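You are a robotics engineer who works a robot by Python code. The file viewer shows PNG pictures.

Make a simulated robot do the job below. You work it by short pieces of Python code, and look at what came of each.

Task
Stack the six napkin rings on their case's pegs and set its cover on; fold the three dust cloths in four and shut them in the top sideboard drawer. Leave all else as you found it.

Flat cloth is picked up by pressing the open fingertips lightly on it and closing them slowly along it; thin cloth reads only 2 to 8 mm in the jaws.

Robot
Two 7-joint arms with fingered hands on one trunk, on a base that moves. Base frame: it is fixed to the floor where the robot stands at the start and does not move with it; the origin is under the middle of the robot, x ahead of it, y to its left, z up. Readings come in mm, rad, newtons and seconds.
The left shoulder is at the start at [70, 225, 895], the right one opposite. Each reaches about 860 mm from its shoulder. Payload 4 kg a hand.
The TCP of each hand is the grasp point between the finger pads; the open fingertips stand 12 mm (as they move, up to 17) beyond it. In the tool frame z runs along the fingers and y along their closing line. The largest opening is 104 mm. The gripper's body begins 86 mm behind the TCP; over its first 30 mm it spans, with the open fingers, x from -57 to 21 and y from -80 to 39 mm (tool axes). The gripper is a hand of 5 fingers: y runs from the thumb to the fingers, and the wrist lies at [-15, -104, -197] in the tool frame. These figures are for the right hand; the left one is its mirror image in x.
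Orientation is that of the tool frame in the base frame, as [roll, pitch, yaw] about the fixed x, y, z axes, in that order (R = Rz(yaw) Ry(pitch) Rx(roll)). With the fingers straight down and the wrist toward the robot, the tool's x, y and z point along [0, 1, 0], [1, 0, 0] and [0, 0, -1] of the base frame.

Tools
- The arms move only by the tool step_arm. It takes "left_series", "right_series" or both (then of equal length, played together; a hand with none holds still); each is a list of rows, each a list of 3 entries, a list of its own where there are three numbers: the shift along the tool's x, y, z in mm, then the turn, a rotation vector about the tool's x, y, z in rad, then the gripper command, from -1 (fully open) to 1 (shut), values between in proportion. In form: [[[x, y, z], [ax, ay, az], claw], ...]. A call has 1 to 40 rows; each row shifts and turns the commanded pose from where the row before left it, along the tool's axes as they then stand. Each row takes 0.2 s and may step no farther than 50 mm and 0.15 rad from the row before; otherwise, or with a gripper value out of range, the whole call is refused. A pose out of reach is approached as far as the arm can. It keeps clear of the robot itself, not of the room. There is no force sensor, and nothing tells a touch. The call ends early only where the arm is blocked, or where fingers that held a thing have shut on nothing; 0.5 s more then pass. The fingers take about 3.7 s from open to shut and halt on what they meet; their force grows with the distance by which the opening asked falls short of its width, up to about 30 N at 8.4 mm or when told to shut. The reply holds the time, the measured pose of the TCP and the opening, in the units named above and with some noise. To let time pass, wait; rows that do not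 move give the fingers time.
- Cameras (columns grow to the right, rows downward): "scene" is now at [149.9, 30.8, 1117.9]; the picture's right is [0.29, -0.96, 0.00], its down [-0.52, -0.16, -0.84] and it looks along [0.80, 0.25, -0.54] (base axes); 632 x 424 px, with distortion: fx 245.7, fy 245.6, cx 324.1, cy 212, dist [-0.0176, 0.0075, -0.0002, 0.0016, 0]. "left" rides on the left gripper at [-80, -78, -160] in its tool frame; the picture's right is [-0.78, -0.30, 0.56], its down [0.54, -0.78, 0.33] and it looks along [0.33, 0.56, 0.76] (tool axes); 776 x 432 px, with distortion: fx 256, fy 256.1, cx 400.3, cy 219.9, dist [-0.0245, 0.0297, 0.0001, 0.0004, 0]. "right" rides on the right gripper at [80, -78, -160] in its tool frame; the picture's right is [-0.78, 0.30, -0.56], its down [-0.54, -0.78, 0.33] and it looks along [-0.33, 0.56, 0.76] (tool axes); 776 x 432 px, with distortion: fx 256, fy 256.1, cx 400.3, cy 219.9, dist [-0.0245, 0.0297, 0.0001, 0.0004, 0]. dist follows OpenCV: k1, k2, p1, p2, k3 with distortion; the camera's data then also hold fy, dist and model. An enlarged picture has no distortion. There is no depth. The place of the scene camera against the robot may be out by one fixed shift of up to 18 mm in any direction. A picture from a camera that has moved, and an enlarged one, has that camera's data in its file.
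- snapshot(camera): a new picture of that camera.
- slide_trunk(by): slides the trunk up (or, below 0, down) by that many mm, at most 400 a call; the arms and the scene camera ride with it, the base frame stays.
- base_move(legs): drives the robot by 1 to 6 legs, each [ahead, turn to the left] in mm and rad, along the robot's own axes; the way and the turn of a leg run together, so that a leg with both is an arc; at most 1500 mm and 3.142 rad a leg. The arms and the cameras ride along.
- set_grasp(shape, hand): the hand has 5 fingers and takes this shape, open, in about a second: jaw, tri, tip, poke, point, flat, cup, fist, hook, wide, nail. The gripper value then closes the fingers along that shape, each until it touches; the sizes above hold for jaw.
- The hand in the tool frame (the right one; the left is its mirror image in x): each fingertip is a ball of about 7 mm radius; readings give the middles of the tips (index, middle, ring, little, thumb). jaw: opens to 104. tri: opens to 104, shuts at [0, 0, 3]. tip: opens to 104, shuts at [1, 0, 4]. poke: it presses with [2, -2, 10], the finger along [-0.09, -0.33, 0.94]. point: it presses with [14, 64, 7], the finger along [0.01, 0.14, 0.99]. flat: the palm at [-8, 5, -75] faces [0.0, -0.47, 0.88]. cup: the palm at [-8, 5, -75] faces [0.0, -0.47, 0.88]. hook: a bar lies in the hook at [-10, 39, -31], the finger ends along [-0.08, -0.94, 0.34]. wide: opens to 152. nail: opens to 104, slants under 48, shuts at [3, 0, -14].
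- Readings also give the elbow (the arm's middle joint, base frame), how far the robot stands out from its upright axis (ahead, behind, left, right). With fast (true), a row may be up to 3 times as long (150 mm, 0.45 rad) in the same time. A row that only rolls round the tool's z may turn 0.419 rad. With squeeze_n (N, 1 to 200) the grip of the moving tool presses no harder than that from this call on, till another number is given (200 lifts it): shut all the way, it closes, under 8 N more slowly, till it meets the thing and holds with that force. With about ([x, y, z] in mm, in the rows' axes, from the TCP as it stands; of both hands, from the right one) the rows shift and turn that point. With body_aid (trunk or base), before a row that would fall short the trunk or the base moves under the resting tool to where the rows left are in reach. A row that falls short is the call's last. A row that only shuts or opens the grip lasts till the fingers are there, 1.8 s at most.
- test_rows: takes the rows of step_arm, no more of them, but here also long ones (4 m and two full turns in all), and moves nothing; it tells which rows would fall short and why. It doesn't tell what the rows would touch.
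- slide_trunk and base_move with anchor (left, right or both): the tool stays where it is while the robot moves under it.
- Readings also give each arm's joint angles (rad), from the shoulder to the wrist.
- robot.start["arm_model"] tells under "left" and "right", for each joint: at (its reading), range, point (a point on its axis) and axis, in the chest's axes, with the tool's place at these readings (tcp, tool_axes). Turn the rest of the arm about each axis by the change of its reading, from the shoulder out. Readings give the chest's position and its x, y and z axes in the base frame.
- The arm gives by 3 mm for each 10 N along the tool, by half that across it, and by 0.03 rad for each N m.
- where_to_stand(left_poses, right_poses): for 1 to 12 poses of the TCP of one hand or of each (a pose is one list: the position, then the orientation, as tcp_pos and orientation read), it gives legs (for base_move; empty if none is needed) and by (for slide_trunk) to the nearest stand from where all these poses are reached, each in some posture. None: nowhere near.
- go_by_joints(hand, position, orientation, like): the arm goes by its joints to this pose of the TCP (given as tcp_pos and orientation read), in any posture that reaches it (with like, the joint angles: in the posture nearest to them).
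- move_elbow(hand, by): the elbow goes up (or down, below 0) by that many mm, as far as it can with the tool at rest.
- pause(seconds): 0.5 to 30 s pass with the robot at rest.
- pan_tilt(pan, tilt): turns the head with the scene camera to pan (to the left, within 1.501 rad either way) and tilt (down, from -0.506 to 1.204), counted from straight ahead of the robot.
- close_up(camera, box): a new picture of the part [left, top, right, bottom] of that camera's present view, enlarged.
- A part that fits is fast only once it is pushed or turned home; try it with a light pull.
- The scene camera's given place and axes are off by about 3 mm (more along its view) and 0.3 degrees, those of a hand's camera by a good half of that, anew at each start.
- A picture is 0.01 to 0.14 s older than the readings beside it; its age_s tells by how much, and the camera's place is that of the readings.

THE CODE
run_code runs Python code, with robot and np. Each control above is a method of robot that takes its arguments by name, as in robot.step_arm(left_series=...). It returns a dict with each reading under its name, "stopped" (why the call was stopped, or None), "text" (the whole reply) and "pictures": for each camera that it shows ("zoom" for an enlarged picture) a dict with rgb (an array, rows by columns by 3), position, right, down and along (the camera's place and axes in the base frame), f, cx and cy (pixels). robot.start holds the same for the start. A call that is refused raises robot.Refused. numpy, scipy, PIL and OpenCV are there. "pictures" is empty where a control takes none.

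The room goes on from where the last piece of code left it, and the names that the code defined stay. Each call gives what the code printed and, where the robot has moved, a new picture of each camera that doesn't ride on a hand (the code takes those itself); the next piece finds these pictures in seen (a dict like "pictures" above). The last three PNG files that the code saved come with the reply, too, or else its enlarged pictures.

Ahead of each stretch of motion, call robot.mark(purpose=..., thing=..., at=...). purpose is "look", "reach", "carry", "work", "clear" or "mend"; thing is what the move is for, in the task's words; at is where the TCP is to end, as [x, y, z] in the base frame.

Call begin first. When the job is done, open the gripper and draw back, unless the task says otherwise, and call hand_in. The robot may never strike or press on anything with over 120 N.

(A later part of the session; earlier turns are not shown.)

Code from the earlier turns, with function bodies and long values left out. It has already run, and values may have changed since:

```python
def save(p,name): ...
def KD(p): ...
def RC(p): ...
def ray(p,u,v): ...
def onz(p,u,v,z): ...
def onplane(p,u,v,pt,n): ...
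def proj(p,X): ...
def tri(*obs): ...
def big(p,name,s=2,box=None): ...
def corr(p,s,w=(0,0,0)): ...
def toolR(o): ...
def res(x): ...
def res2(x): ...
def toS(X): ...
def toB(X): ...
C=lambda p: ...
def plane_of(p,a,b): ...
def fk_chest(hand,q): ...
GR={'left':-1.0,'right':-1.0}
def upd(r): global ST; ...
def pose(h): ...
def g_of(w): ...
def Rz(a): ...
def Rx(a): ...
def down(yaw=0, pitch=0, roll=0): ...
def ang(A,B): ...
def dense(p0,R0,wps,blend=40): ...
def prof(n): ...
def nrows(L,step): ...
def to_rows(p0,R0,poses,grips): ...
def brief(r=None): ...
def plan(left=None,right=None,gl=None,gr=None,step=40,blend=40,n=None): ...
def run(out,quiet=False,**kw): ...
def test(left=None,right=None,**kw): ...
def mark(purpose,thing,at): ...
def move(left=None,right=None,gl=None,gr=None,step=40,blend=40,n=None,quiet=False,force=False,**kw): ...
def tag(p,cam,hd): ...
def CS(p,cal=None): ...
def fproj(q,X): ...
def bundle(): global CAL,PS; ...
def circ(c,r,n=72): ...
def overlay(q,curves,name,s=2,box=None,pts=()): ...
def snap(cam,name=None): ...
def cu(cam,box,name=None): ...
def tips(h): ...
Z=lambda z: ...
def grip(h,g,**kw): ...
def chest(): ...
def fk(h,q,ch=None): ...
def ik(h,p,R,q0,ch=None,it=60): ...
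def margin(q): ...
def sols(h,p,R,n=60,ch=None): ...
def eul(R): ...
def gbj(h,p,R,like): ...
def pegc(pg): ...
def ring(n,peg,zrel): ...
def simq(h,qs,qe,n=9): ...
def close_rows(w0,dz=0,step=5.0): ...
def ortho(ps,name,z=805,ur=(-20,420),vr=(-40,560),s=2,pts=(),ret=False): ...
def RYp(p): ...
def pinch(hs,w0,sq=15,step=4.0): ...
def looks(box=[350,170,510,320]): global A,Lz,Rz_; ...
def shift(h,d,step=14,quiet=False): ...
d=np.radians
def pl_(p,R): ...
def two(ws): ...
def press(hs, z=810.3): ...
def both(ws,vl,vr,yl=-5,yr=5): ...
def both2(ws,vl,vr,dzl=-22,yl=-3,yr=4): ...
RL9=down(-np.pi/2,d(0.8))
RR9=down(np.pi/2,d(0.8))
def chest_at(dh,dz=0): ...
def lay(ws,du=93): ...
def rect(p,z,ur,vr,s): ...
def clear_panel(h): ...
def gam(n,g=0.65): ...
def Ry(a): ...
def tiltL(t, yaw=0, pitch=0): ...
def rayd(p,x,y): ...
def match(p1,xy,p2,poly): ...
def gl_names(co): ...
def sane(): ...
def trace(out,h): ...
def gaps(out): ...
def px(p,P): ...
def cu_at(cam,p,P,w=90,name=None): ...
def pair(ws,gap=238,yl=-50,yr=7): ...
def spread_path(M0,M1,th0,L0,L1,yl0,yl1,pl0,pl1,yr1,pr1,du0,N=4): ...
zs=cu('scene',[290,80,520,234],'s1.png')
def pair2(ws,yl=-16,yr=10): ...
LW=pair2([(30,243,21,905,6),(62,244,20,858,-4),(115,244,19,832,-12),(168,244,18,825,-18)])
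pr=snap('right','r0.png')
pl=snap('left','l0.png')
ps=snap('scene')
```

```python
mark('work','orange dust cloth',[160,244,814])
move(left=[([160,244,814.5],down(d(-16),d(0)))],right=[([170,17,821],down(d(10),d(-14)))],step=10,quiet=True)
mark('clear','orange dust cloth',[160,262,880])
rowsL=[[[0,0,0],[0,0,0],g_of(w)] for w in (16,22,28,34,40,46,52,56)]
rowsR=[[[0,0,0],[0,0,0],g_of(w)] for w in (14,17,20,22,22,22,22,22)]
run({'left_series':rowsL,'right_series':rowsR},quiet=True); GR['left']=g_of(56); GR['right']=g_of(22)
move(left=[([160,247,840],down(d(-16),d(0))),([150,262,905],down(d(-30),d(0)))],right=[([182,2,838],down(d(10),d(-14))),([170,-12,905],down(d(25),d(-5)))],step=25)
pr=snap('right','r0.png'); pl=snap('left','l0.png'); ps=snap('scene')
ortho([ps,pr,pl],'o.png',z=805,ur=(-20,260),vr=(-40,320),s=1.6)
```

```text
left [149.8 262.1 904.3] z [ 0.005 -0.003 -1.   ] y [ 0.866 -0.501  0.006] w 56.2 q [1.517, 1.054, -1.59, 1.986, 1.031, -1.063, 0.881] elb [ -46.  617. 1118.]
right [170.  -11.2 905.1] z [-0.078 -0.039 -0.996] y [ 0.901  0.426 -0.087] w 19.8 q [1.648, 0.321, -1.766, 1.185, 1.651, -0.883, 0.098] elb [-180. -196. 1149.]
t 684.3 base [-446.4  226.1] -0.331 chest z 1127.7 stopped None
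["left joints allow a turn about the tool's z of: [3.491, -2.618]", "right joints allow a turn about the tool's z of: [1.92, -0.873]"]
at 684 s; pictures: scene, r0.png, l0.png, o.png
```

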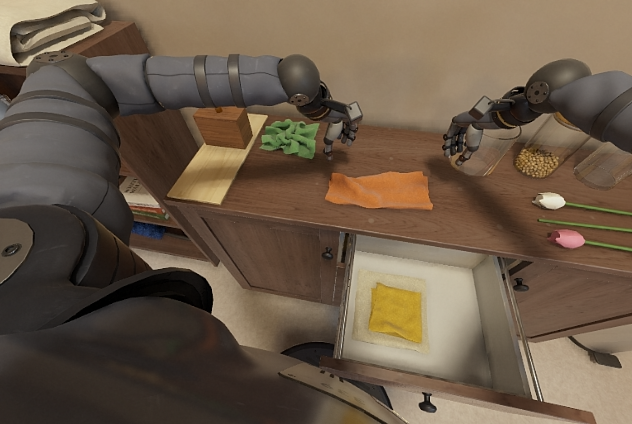

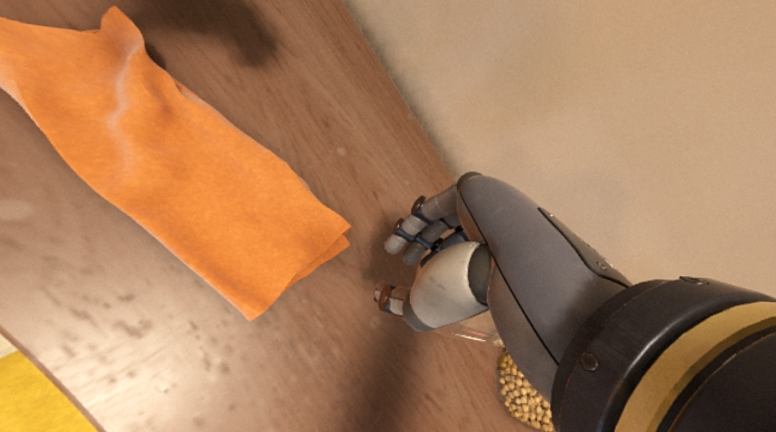

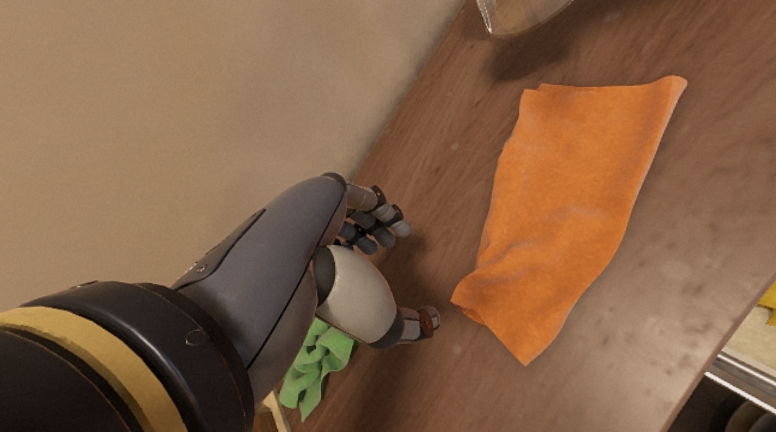

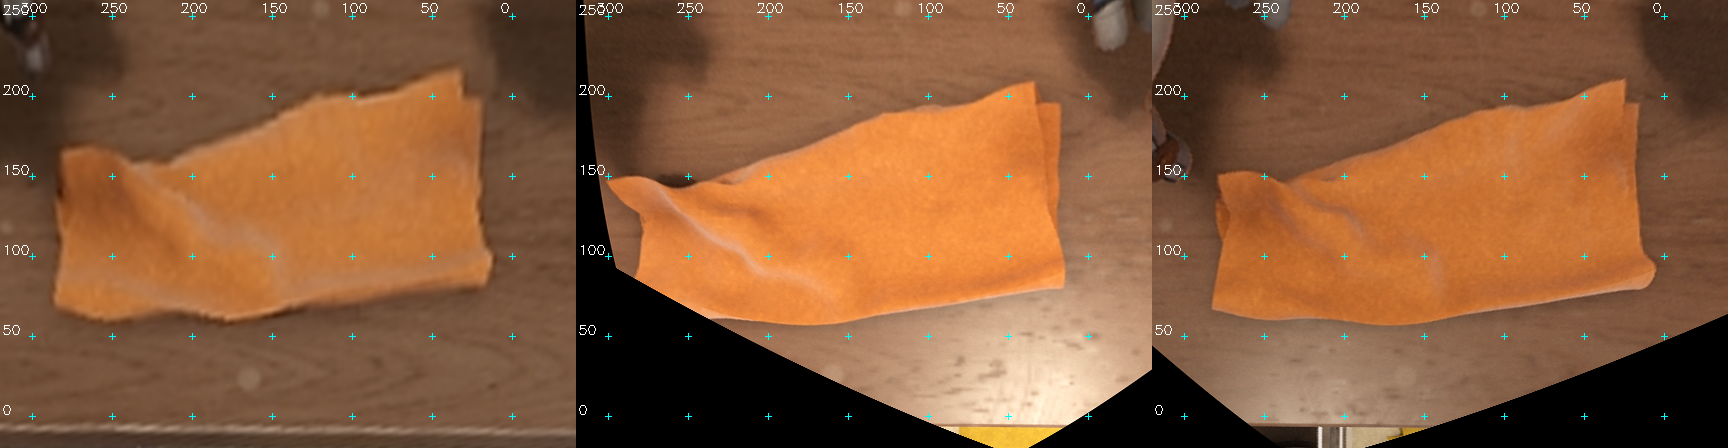

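```python
zl5=cu('left',[425,250,575,375],'l1.png'); gam('l1.png',0.7)
zr5=cu('right',[60,0,220,110],'r1.png'); gam('r1.png',0.7)
zs=cu('scene',[310,160,390,214],'s1.png'); gam('s1.png',0.7)
```

```text
at 684 s; pictures: l1.png, r1.png, s1.png
```

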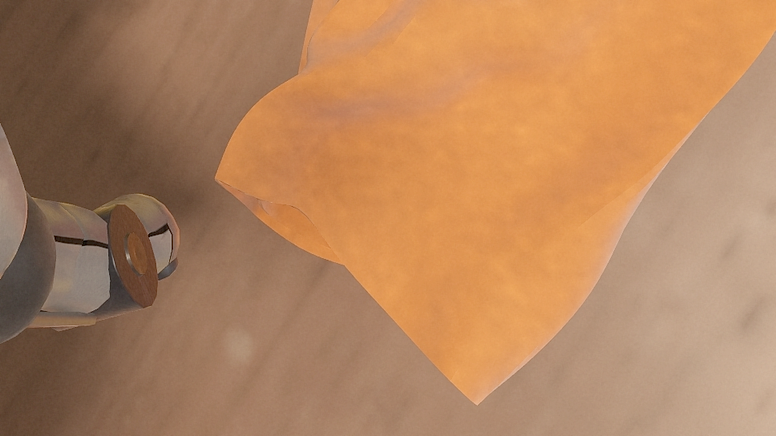

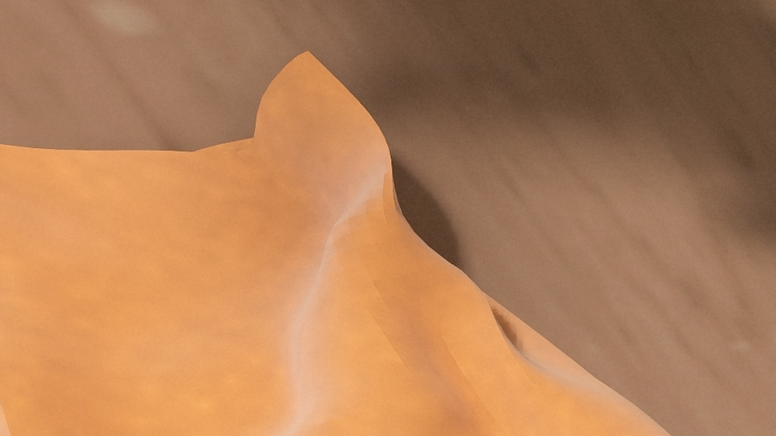

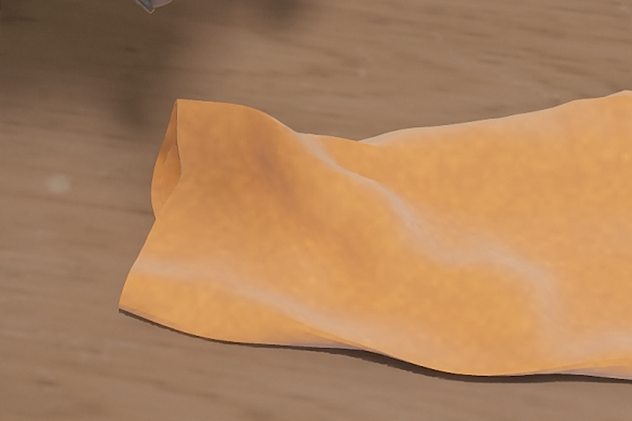

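```python
sane(); brief()
print('apex',tri((CS(zl5),216,179),(CS(zr5),308,51),(CS(zs),177,99)))
print('M',tri((CS(zl5),478,404),(CS(zs),120,310)))
for n_,xy in [('r1',(215,102)),('r2',(255,108)),('r3',(298,132)),('r4',(370,143))]:
    print(n_,match(zs,xy,zr5,[(308,51),(350,95),(385,140),(393,195),(420,240),(462,270),(490,297),(520,355),(580,385)]))
for n_,xy in [('e1',(180,135)),('e2',(180,175)),('e3',(157,215))]:
    print(n_,match(zs,xy,zr5,[(308,51),(275,80),(258,110),(254,138),(190,151),(0,146)]))
print('flap edge',match(zs,(151,190),zl5,[(216,179),(260,222),(305,252),(345,265)]))
```

```text
left [149.8 262.1 904.3] z [ 0.005 -0.003 -1.   ] y [ 0.866 -0.501  0.006] w 56.2 q [1.517, 1.054, -1.59, 1.986, 1.031, -1.063, 0.881] elb [ -46.  617. 1118.]
right [170.  -11.2 905.1] z [-0.078 -0.039 -0.996] y [ 0.901  0.426 -0.087] w 19.8 q [1.648, 0.321, -1.766, 1.185, 1.651, -0.883, 0.098] elb [-180. -196. 1149.]
t 684.3 base [-446.4  226.1] -0.331 chest z 1127.7 stopped None
apex (array([140.426, 276.25 , 829.345]), [1.6, 0.5, 1.5])
M (array([ 66.598, 283.431, 804.477]), [1.0, 1.0])
r1 (array([142.8, 264.8, 828.6]), 0.0, array([356., 102.]))
r2 (array([141.3, 250.9, 829.9]), 0.1, array([387., 156.]))
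r3 (array([138.8, 235.4, 823.5]), 0.0, array([427., 245.]))
r4 (array([142.2, 210.6, 819.1]), 0.0, array([520., 355.]))
e1 (array([131.9, 274.9, 821.9]), 0.0, array([269.,  90.]))
e2 (array([123. , 273.2, 811.7]), 0.0, array([238., 141.]))
e3 (array([109.6, 278.9, 804.8]), 0.1, array([150., 150.]))
flap edge (array([173.9, 290. , 745.2]), 0.2, array([216., 179.]))
at 684 s; pictures: none, as the robot has not moved
```

```python
Rq=down(d(-4),0)
mark('mend','tucked corner of the orange dust cloth',[139,256,822])
move(left=[([140,257,850],Rq),([139,256,822],Rq)],gl=g_of(34),step=25,quiet=True)
pinch(['left'],34,sq=16,step=5)
move(left=[([142,254,850],down(d(-4),d(12))),([152,252,874],down(d(-4),d(35)))],step=15)
pr=snap('right','r0.png'); pl=snap('left'); ps=snap('scene')
zr5=cu_at('right',pr,pose('left')[0]-np.array([0,0,20]),150,'r1.png'); gam('r1.png',0.7)
zl5=cu_at('left',pl,pose('left')[0]-np.array([0,0,20]),220,'l1.png'); gam('l1.png',0.7)
zs=cu_at('scene',ps,pose('left')[0]-np.array([0,0,20]),100,'s1.png'); gam('s1.png',0.7)
```

```text
left [138.7 256.  822.3] w 0.0 [[-7.3, 3.0, 4.3], [10.8, 3.1, 4.1], [27.9, 0.3, 0.8], [42.9, 1.9, -11.8], [0.4, -9.6, 5.0]]
left [151.1 252.3 874.2] z [ 0.571 -0.035 -0.82 ] y [ 0.818 -0.06   0.572] w 0.0 q [1.272, 0.902, -1.784, 2.189, -0.103, -1.543, 1.813] elb [ -29.  579. 1060.]
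right [170.3 -11.7 904.8] z [-0.078 -0.039 -0.996] y [ 0.901  0.426 -0.087] w 19.8 q [1.656, 0.318, -1.784, 1.182, 1.667, -0.874, 0.093] elb [-180. -195. 1151.]
t 693.4 base [-446.4  226.1] -0.331 chest z 1128.0 stopped None
["left joints allow a turn about the tool's z of: [1.571, -0.698]"]
at 693 s; pictures: scene, r1.png, l1.png, s1.png
```

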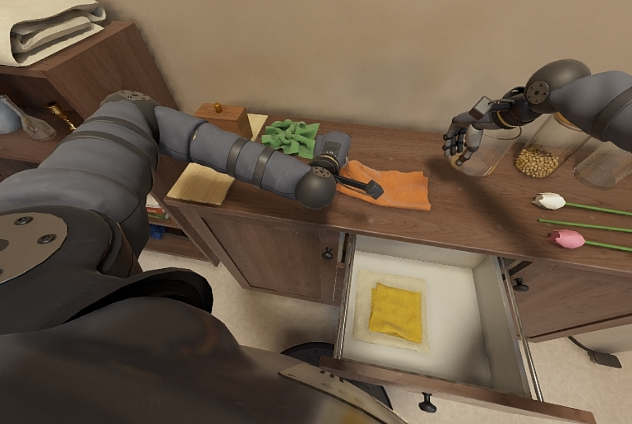

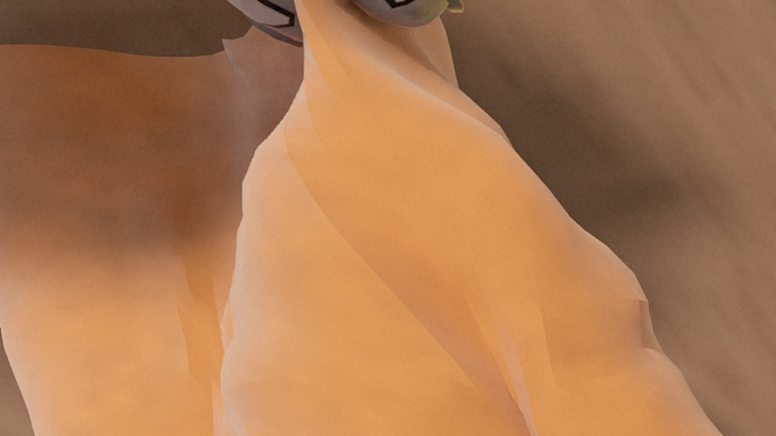

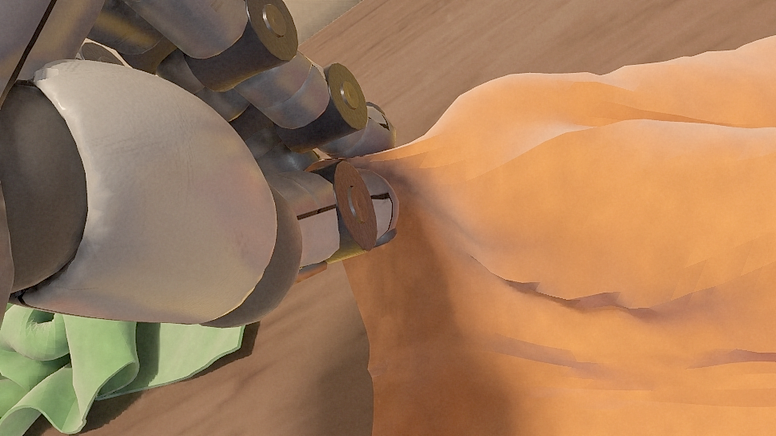

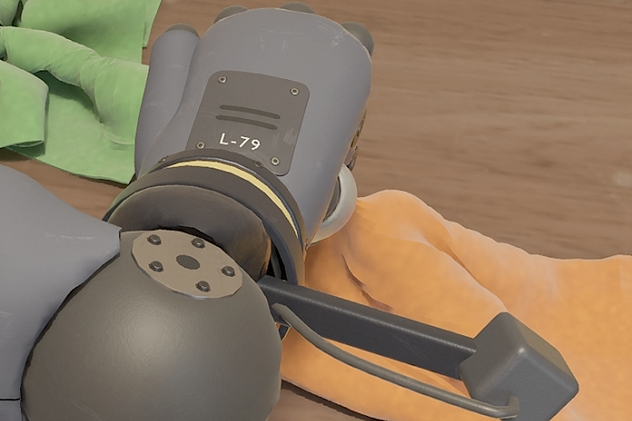

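```python
zr6=cu('right',[0,0,300,167],'r1.png'); gam('r1.png',0.7)
save(pl,'l0.png')
q=CS(zr5)
for xy in [(440,25),(455,85),(510,145),(640,285),(225,40)]:
    o_,dd=ray(q,*xy); print(xy,[(o_+dd*(vv-o_[1])/dd[1]).round() for vv in (200,240,275)])
```

```text
(440, 25) [array([143., 200., 909.]), array([159., 240., 871.]), array([172., 275., 837.])]
(455, 85) [array([144., 200., 902.]), array([159., 240., 861.]), array([173., 275., 825.])]
(510, 145) [array([148., 200., 893.]), array([165., 240., 850.]), array([180., 275., 812.])]
(640, 285) [array([162., 200., 867.]), array([182., 240., 818.]), array([200., 275., 775.])]
(225, 40) [array([123., 200., 908.]), array([133., 240., 869.]), array([143., 275., 834.])]
at 693 s; pictures: r1.png, l0.png
```

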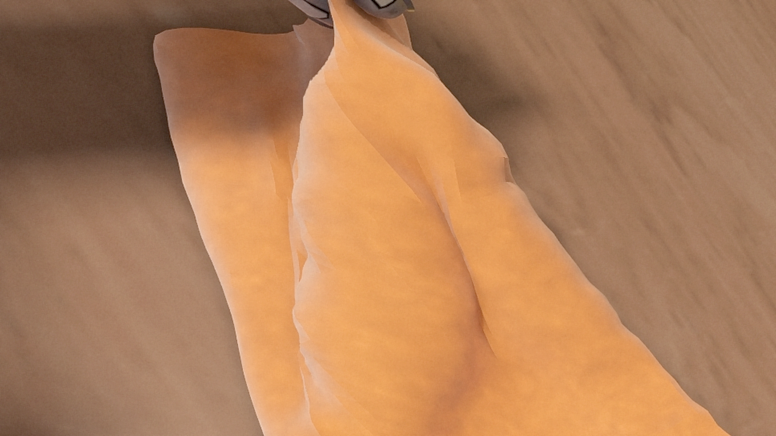

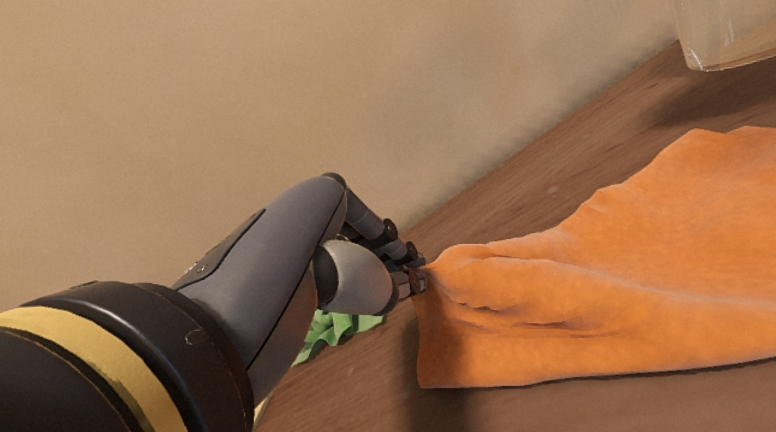

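```python
mark('mend','tucked corner of the orange dust cloth',[152,255,822])
move(left=[([174,253,866],down(d(-4),d(40))),([172,253,850],down(d(-4),d(40))),([160,254,834],down(d(-4),d(36))),([150,255,822],down(d(-4),d(26)))],step=12,blend=10)
pr=snap('right'); pl=snap('left','l0.png'); ps=snap('scene')
zr6=cu('right',[0,0,300,167],'r1.png'); gam('r1.png',0.7)
ortho([ps,pr,pl],'o.png',z=805,ur=(-20,260),vr=(-40,320),s=1.6)
```

```text
left [150.5 254.7 822.2] z [ 0.442 -0.032 -0.897] y [ 0.895 -0.058  0.443] w 0.0 q [1.232, 0.892, -1.784, 2.101, 0.007, -1.435, 1.829] elb [ -30.  578. 1049.]
right [170.3 -11.5 904.9] z [-0.078 -0.039 -0.996] y [ 0.901  0.426 -0.087] w 19.8 q [1.658, 0.318, -1.784, 1.182, 1.667, -0.876, 0.093] elb [-180. -195. 1151.]
t 696.3 base [-446.4  226.1] -0.331 chest z 1127.0 stopped None
["left joints allow a turn about the tool's z of: [1.396, -1.396]"]
at 696 s; pictures: scene, l0.png, r1.png, o.png
```

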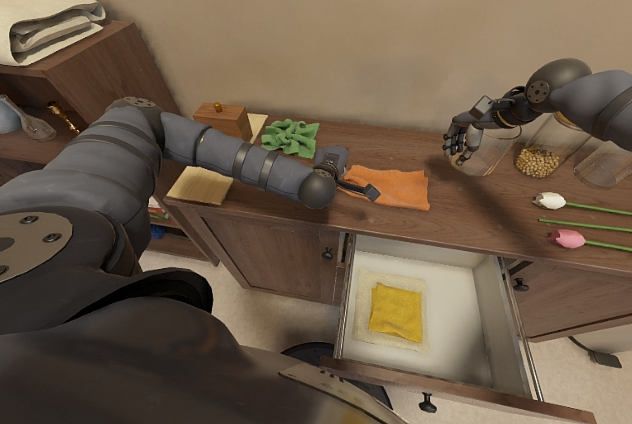

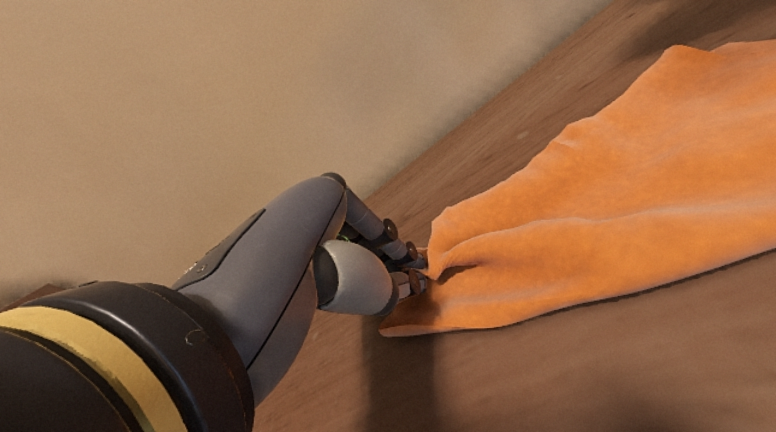

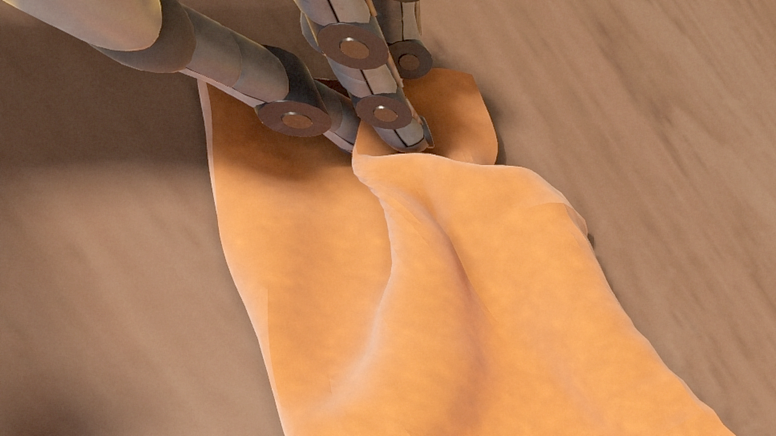

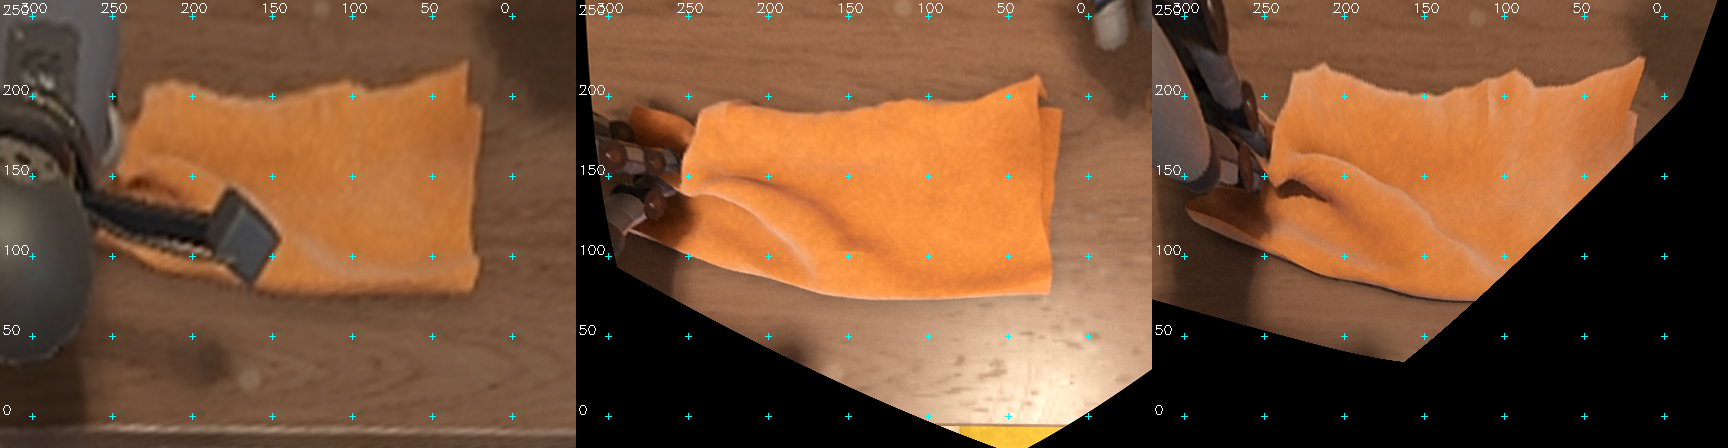

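```python
mark('clear','orange dust cloth',[140,262,885])
move(left=[([150,255,821],down(d(-4),d(14)))],gl=g_of(30),n=5,quiet=True)
move(left=[([146,258,845],down(d(-4),d(10))),([135,265,885],down(d(-10),d(0)))],step=25)
pr=snap('right','r0.png'); pl=snap('left','l0.png'); ps=snap('scene')
ortho([ps,pr,pl],'o.png',z=805,ur=(-20,260),vr=(-40,320),s=1.6)
```

```text
left [134.5 265.2 885.4] z [ 0.002  0.003 -1.   ] y [ 0.985 -0.174  0.002] w 29.6 q [1.489, 0.988, -1.621, 2.066, 0.841, -1.309, 1.353] elb [ -33.  599. 1110.]
right [170.3 -11.5 904.8] z [-0.078 -0.039 -0.996] y [ 0.901  0.426 -0.087] w 19.8 q [1.656, 0.318, -1.784, 1.182, 1.667, -0.874, 0.093] elb [-180. -195. 1151.]
t 699.7 base [-446.4  226.1] -0.331 chest z 1127.6 stopped None
["left joints allow a turn about the tool's z of: [3.84, -1.92]"]
at 700 s; pictures: scene, r0.png, l0.png, o.png
```

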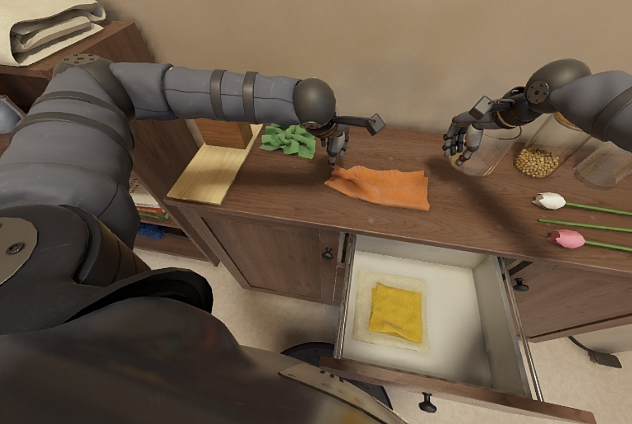

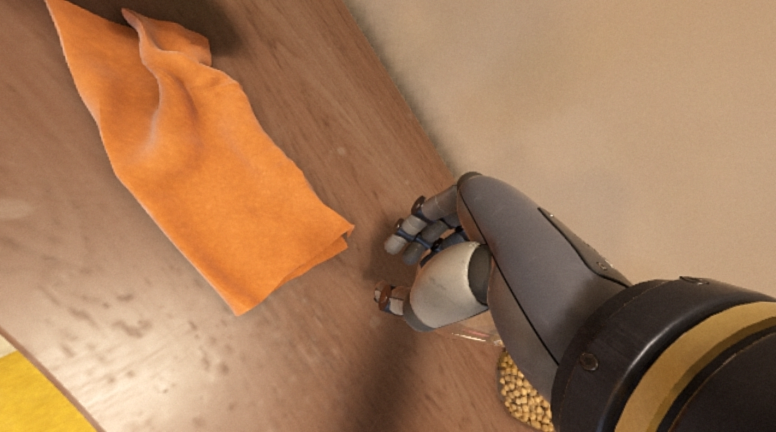

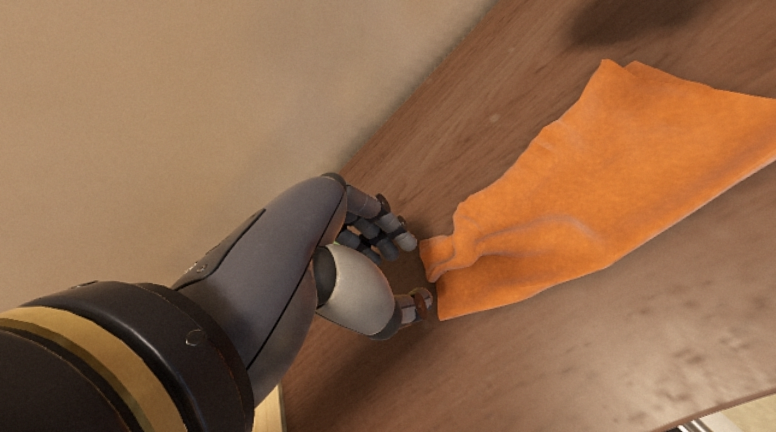

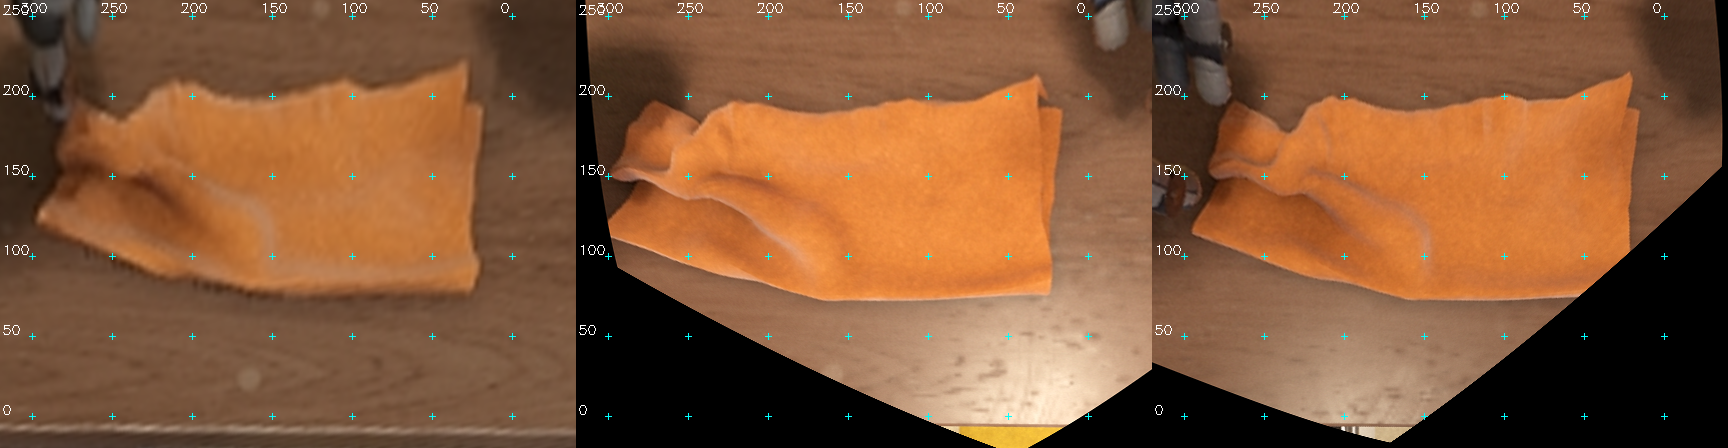

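```python
zl5=cu('left',[395,185,615,330],'l1.png'); gam('l1.png',0.7)
zr5=cu('right',[30,0,270,140],'r1.png'); gam('r1.png',0.7)
zs=cu('scene',[315,155,395,209],'s1.png'); gam('s1.png',0.7)
```

```text
at 700 s; pictures: l1.png, r1.png, s1.png
```

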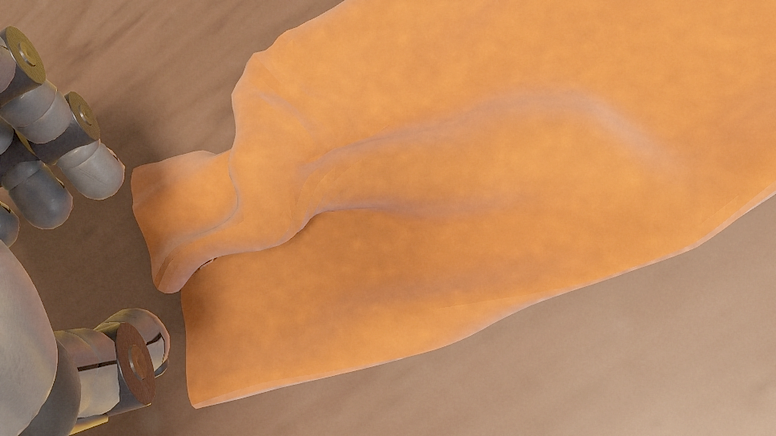

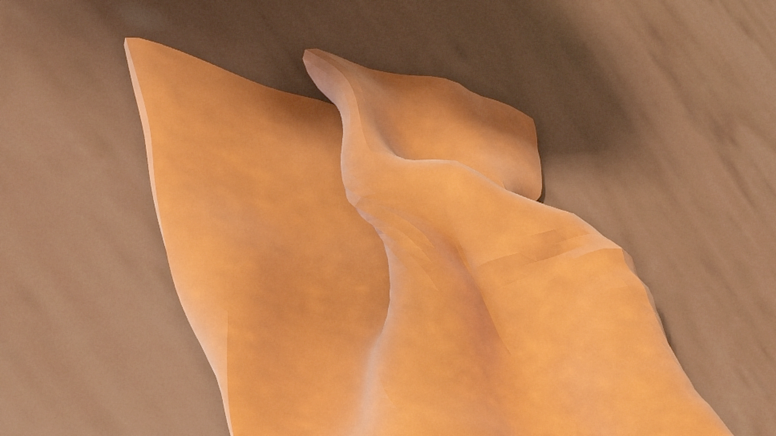

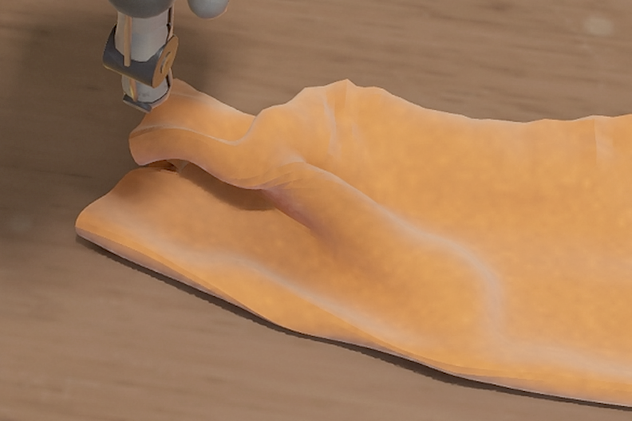

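```python
Rq=down(d(-2),0)
mark('mend','pleat in the orange dust cloth',[134,260,812])
move(left=[([150,262,845],Rq),([150.5,262,812.5],Rq)],gl=g_of(46),step=20,quiet=True)
print(tips('left').round())
move(left=[([133,260,812.5],Rq)],gl=g_of(90),n=10,quiet=True)
print(tips('left').round())
pr=snap('right','r0.png'); pl=snap('left','l0.png'); ps=snap('scene')
ortho([ps,pr,pl],'o.png',z=805,ur=(-20,260),vr=(-40,320),s=1.6)
```

```text
[[181. 254. 809.]
 [181. 271. 808.]
 [183. 287. 813.]
 [186. 303. 825.]
 [120. 263. 810.]]
[[177. 253. 808.]
 [180. 271. 808.]
 [175. 286. 813.]
 [177. 302. 825.]
 [ 90. 262. 810.]]
at 704 s; pictures: scene, r0.png, l0.png, o.png
```

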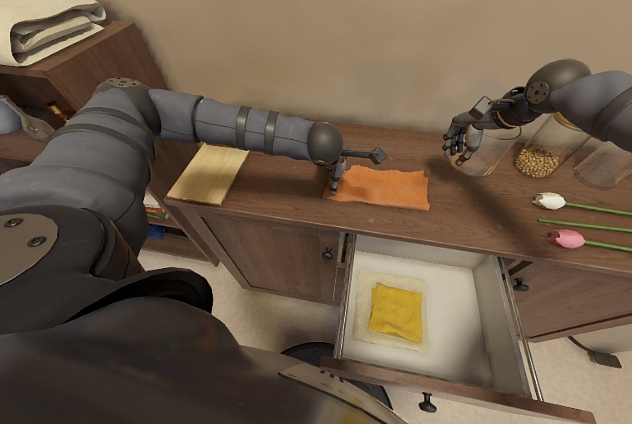

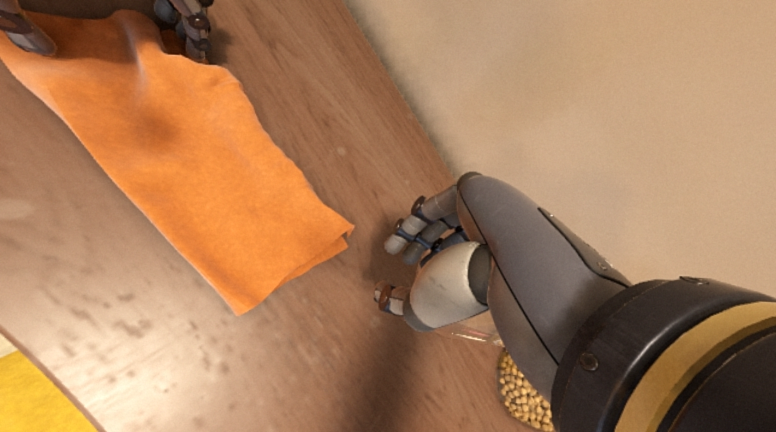

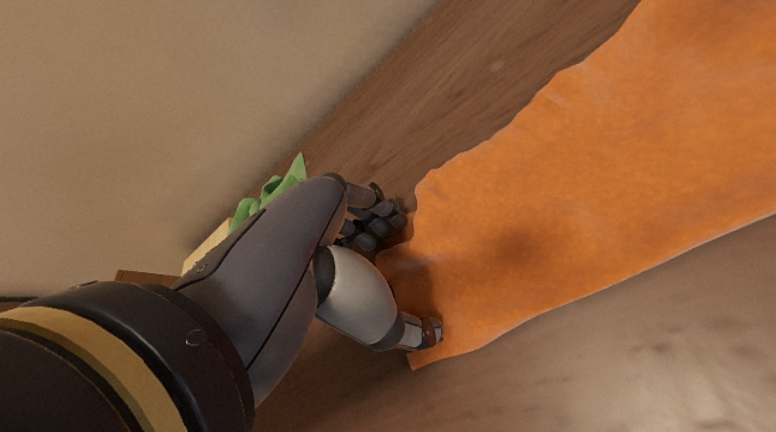

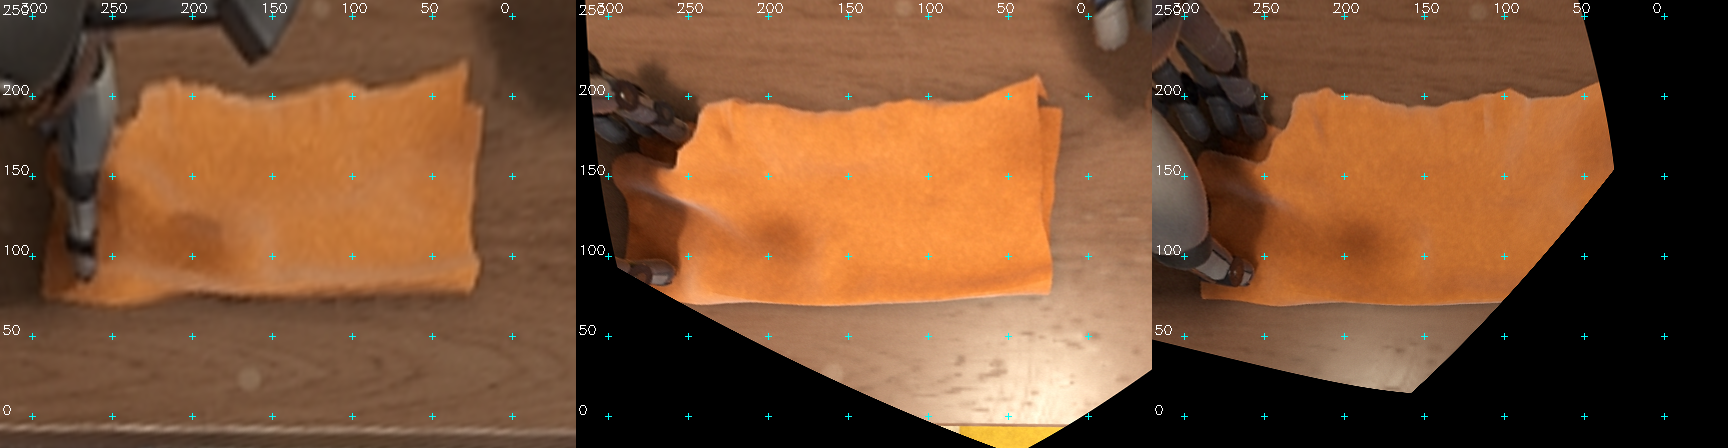

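```python
move(left=[([140,261,812.5],Rq)],gl=-1,n=5,quiet=True)
print(tips('left').round())
mark('clear','orange dust cloth',[110,250,880])
move(left=[([140,261,838],Rq),([112,250,880],down(d(-45),0))],step=25)
pr=snap('right','r0.png'); pl=snap('left','l0.png'); ps=snap('scene')
ortho([ps,pr,pl],'o.png',z=805,ur=(20,240),vr=(-20,320),s=1.8)
```

```text
[[199. 252. 810.]
 [199. 270. 809.]
 [201. 285. 813.]
 [198. 301. 831.]
 [ 80. 263. 810.]]
left [112.6 250.1 879.4] z [-0.005  0.    -1.   ] y [ 0.708 -0.706 -0.004] w 104.1 q [1.517, 1.084, -1.67, 2.042, 1.103, -0.908, 0.665] elb [ -53.  625. 1116.]
right [170.4 -11.6 904.8] z [-0.078 -0.039 -0.996] y [ 0.901  0.426 -0.087] w 19.8 q [1.658, 0.318, -1.784, 1.182, 1.667, -0.874, 0.093] elb [-180. -195. 1151.]
t 709.1 base [-446.4  226.1] -0.331 chest z 1127.2 stopped None
["left joints allow a turn about the tool's z of: [3.316, -2.443]"]
at 709 s; pictures: scene, r0.png, l0.png, o.png
```

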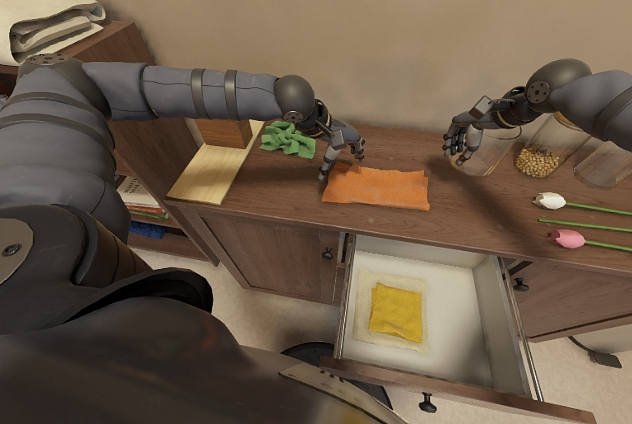

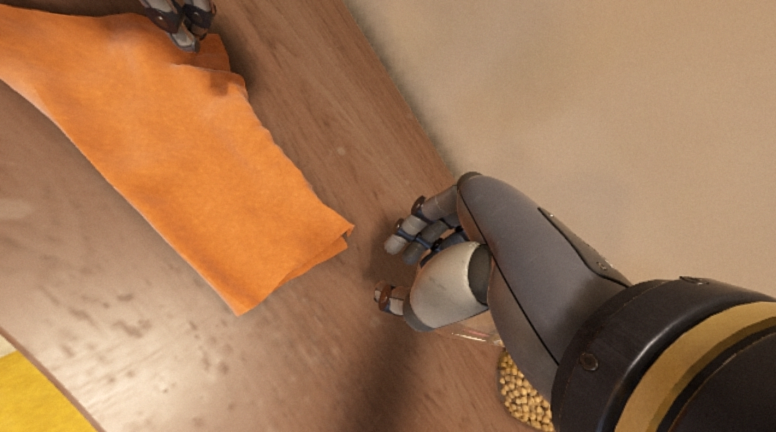

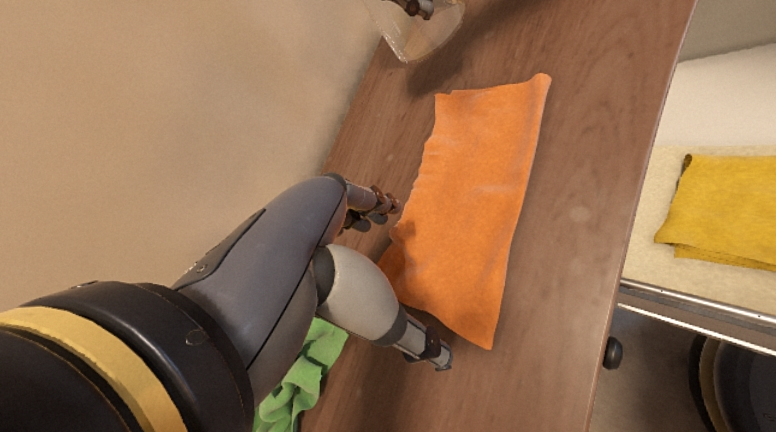

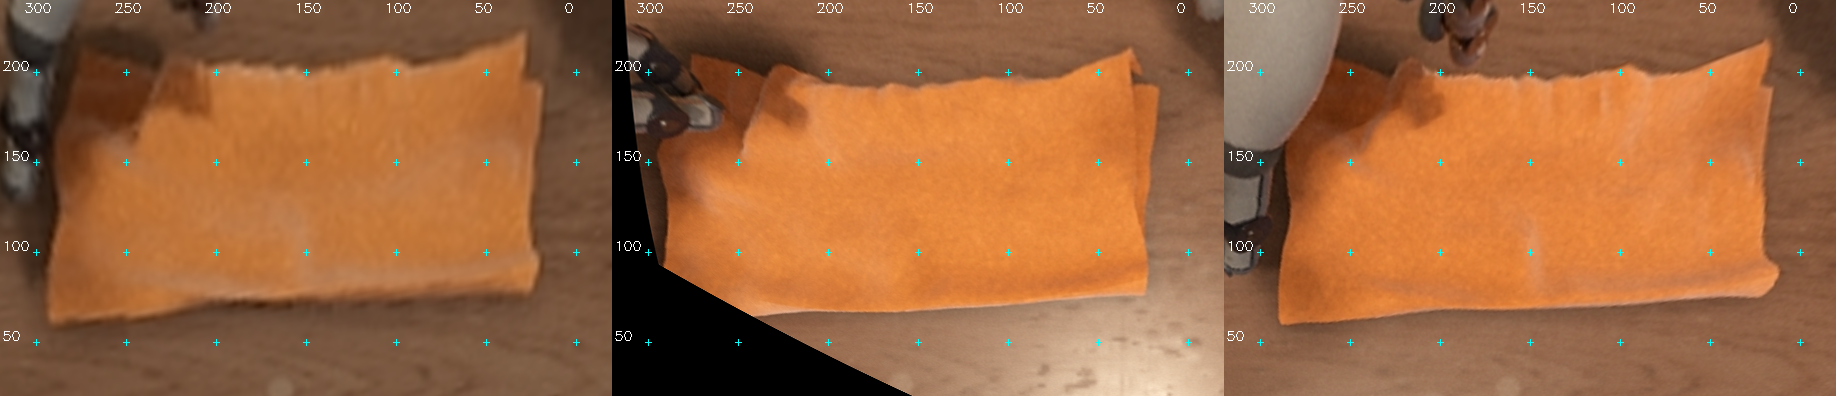

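```python
def lay2(ws,du=90,yl=-90,yr=90):
    return dict(left=[([w[0],w[1],w[2]],tiltL(-w[3],yl)) for w in ws],right=[([w[0]+du,w[1]-2,w[2]],tiltL(-w[3],yr)) for w in ws])
print(np.abs(tiltL(-20,-90)-down(d(-90),d(20))).max(), np.abs(tiltL(-20,90)-down(d(90),d(-20))).max())
AP=dict(left=[([85,205,872],RL9),([81,148,840],RL9)],right=[([176,55,890],RR9),([171,146,840],RR9)])
test(**AP)
def ltest(L_,R_):
    o_=plan(L_,R_,step=150)
    return robot.test_rows(**{k:v[:40] for k,v in o_.items()})['text']
```

```text
1.1102230246251565e-16 1.1102230246251565e-16
14 right hand would fall short: row 11, 14 (row 11: joint 4 at its end (1 is at the shoulder); short by 11.0 mm and 0.035 rad; the last pose is in reach with the trunk moved by -50.0 mm; with body_aid the robot looks for a place from which the rows are in reach)
left fingertips at the last pose, as now bent (base frame): [[605.0, 308.0, 837.0], [619.0, 318.0, 836.0], [632.0, 326.0, 840.0], [644.0, 338.0, 859.0], [541.0, 409.0, 837.0]]
right fingertips at the last pose, as now bent (base frame): [[635.0, 422.0, 836.0], [649.0, 432.0, 836.0], [663.0, 441.0, 839.0], [674.0, 451.0, 852.0], [662.0, 395.0, 837.0]]
at 709 s; pictures: scene
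```

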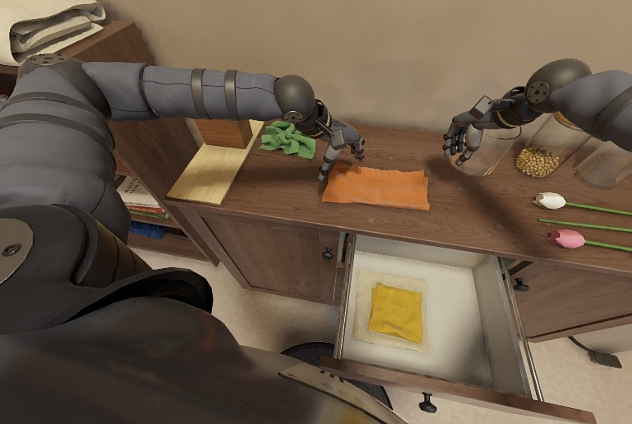

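```python
for ln,yw in [(4,90),(6,90),(8,90),(4,84),(3,82),(0,80)]:
    Rr=Ry(-d(ln))@down(d(yw),0)
    o_=plan(None,[([172,55,890],Rr),([171,146,840],Rr),([171,146,810],Rr)])
    print(ln,yw,Rr[:,2].round(2),robot.test_rows(**o_)['text'][:120].replace('\n',' '))
```

```text
4 90 [ 0.07  0.   -1.  ] every row is in reach right fingertips at the last pose, as now bent (base frame): [[636.0, 422.0, 806.0], [650.0, 432.0
6 90 [ 0.1   0.   -0.99] every row is in reach right fingertips at the last pose, as now bent (base frame): [[636.0, 422.0, 805.0], [650.0, 432.0
8 90 [ 0.14  0.   -0.99] every row is in reach right fingertips at the last pose, as now bent (base frame): [[636.0, 422.0, 805.0], [650.0, 432.0
4 84 [ 0.07  0.   -1.  ] every row is in reach right fingertips at the last pose, as now bent (base frame): [[637.0, 423.0, 806.0], [652.0, 431.0
3 82 [ 0.05  0.   -1.  ] every row is in reach right fingertips at the last pose, as now bent (base frame): [[638.0, 424.0, 806.0], [653.0, 431.0
0 80 [ 0.  0. -1.] every row is in reach right fingertips at the last pose, as now bent (base frame): [[638.0, 424.0, 806.0], [653.0, 431.0
at 709 s; pictures: scene
```

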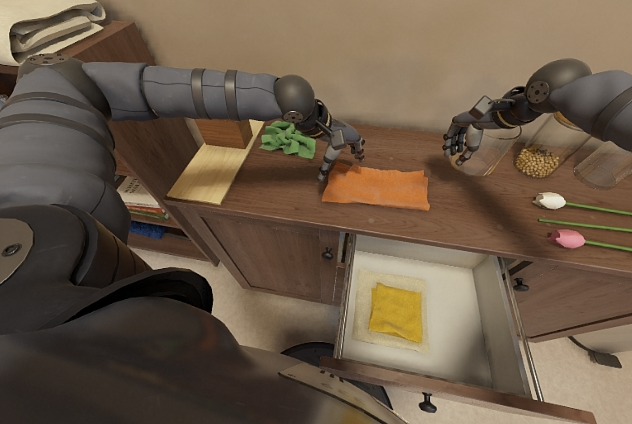

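```python
RLp=Ry(-d(4.5))@down(d(-90),0); RRp=Ry(-d(4.5))@down(d(90),0)
def ltest(L_,R_):
    o_={'left_series':to_rows(*pose('left'),[(np.array(p_,float),r_) for p_,r_ in L_],[0]*len(L_)),'right_series':to_rows(*pose('right'),[(np.array(p_,float),r_) for p_,r_ in R_],[0]*len(R_))}
    t_=robot.test_rows(**o_)['text']; return '\n'.join(l for l in t_.split('\n') if 'fingertips' not in l)
L0=[([85,205,872],RLp),([81,148,840],RLp),([81,148,811],RLp),([70,148,960],RLp)]
R0=[([172,55,890],RRp),([171,146,840],RRp),([171,146,811],RRp),([160,146,960],RRp)]
for un,yl in [(-172,-90),(-160,-90),(-150,-90),(-160,-98),(-160,-82)]:
    LY=lay2([(-60,20,958,10),(un+20,-110,934,22),(un,-140,850,28),(un,-140,745,30),(un,-140,704,30),(un,-100,690,30),(un,-75,665,28),(un,-45,604,20)],yl=yl)
    print(un,yl,ltest(L0+LY['left'],R0+LY['right']))
```

```text
-172 -90 every row is in reach
-160 -90 every row is in reach
-150 -90 every row is in reach
-160 -98 every row is in reach
-160 -82 every row is in reach
at 709 s; pictures: scene
```

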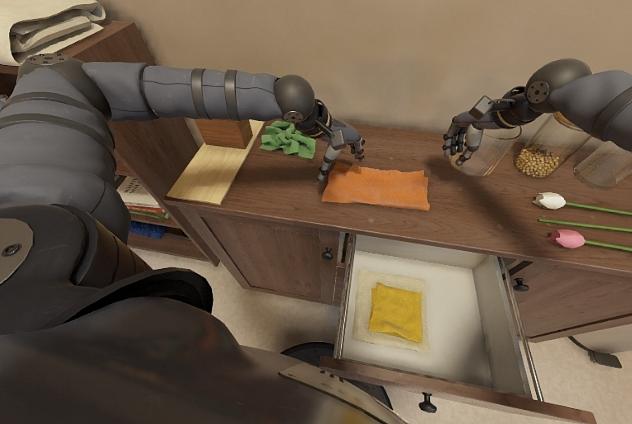

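```python
mark('reach','middle of the orange dust cloth',[81,148,812])
move(left=[([86,215,876],RLp),([81,148,836],RLp)],right=[([174,45,892],RRp),([171,146,836],RRp)],gl=g_of(76),gr=g_of(76),step=35)
TL=tips('left'); TR=tips('right'); print(TL.round(),TR.round())
pr=snap('right','r0.png'); pl=snap('left','l0.png'); ps=snap('scene')
ortho([ps,pr,pl],'o.png',z=806,ur=(20,240),vr=(-20,320),s=1.8,pts=list(TL)+list(TR))
```

```text
left [ 80.5 148.2 835.7] z [ 0.079  0.002 -0.997] y [ 0.002 -1.    -0.002] w 74.5 q [1.454, 0.796, -1.71, 1.801, 1.538, -0.731, -0.291] elb [  -5.  545. 1097.]
right [170.8 146.8 836.1] z [ 0.08   0.001 -0.997] y [0.002 1.    0.002] w 74.1 q [1.388, -0.188, -1.491, 0.463, 2.012, -1.223, -1.419] elb [-129.  -37. 1071.]
t 712.6 base [-446.4  226.1] -0.331 chest z 1128.1 stopped None
["left joints allow a turn about the tool's z of: [1.396, -2.618]", "right joints allow a turn about the tool's z of: [0.698, 0.0]"]
[[ 75. 103. 831.]
 [ 91. 103. 833.]
 [107. 103. 837.]
 [122. 105. 852.]
 [ 80. 195. 832.]] [[166. 192. 832.]
 [182. 192. 833.]
 [199. 192. 838.]
 [212. 194. 854.]
 [170. 100. 833.]]
at 713 s; pictures: scene, r0.png, l0.png, o.png
```

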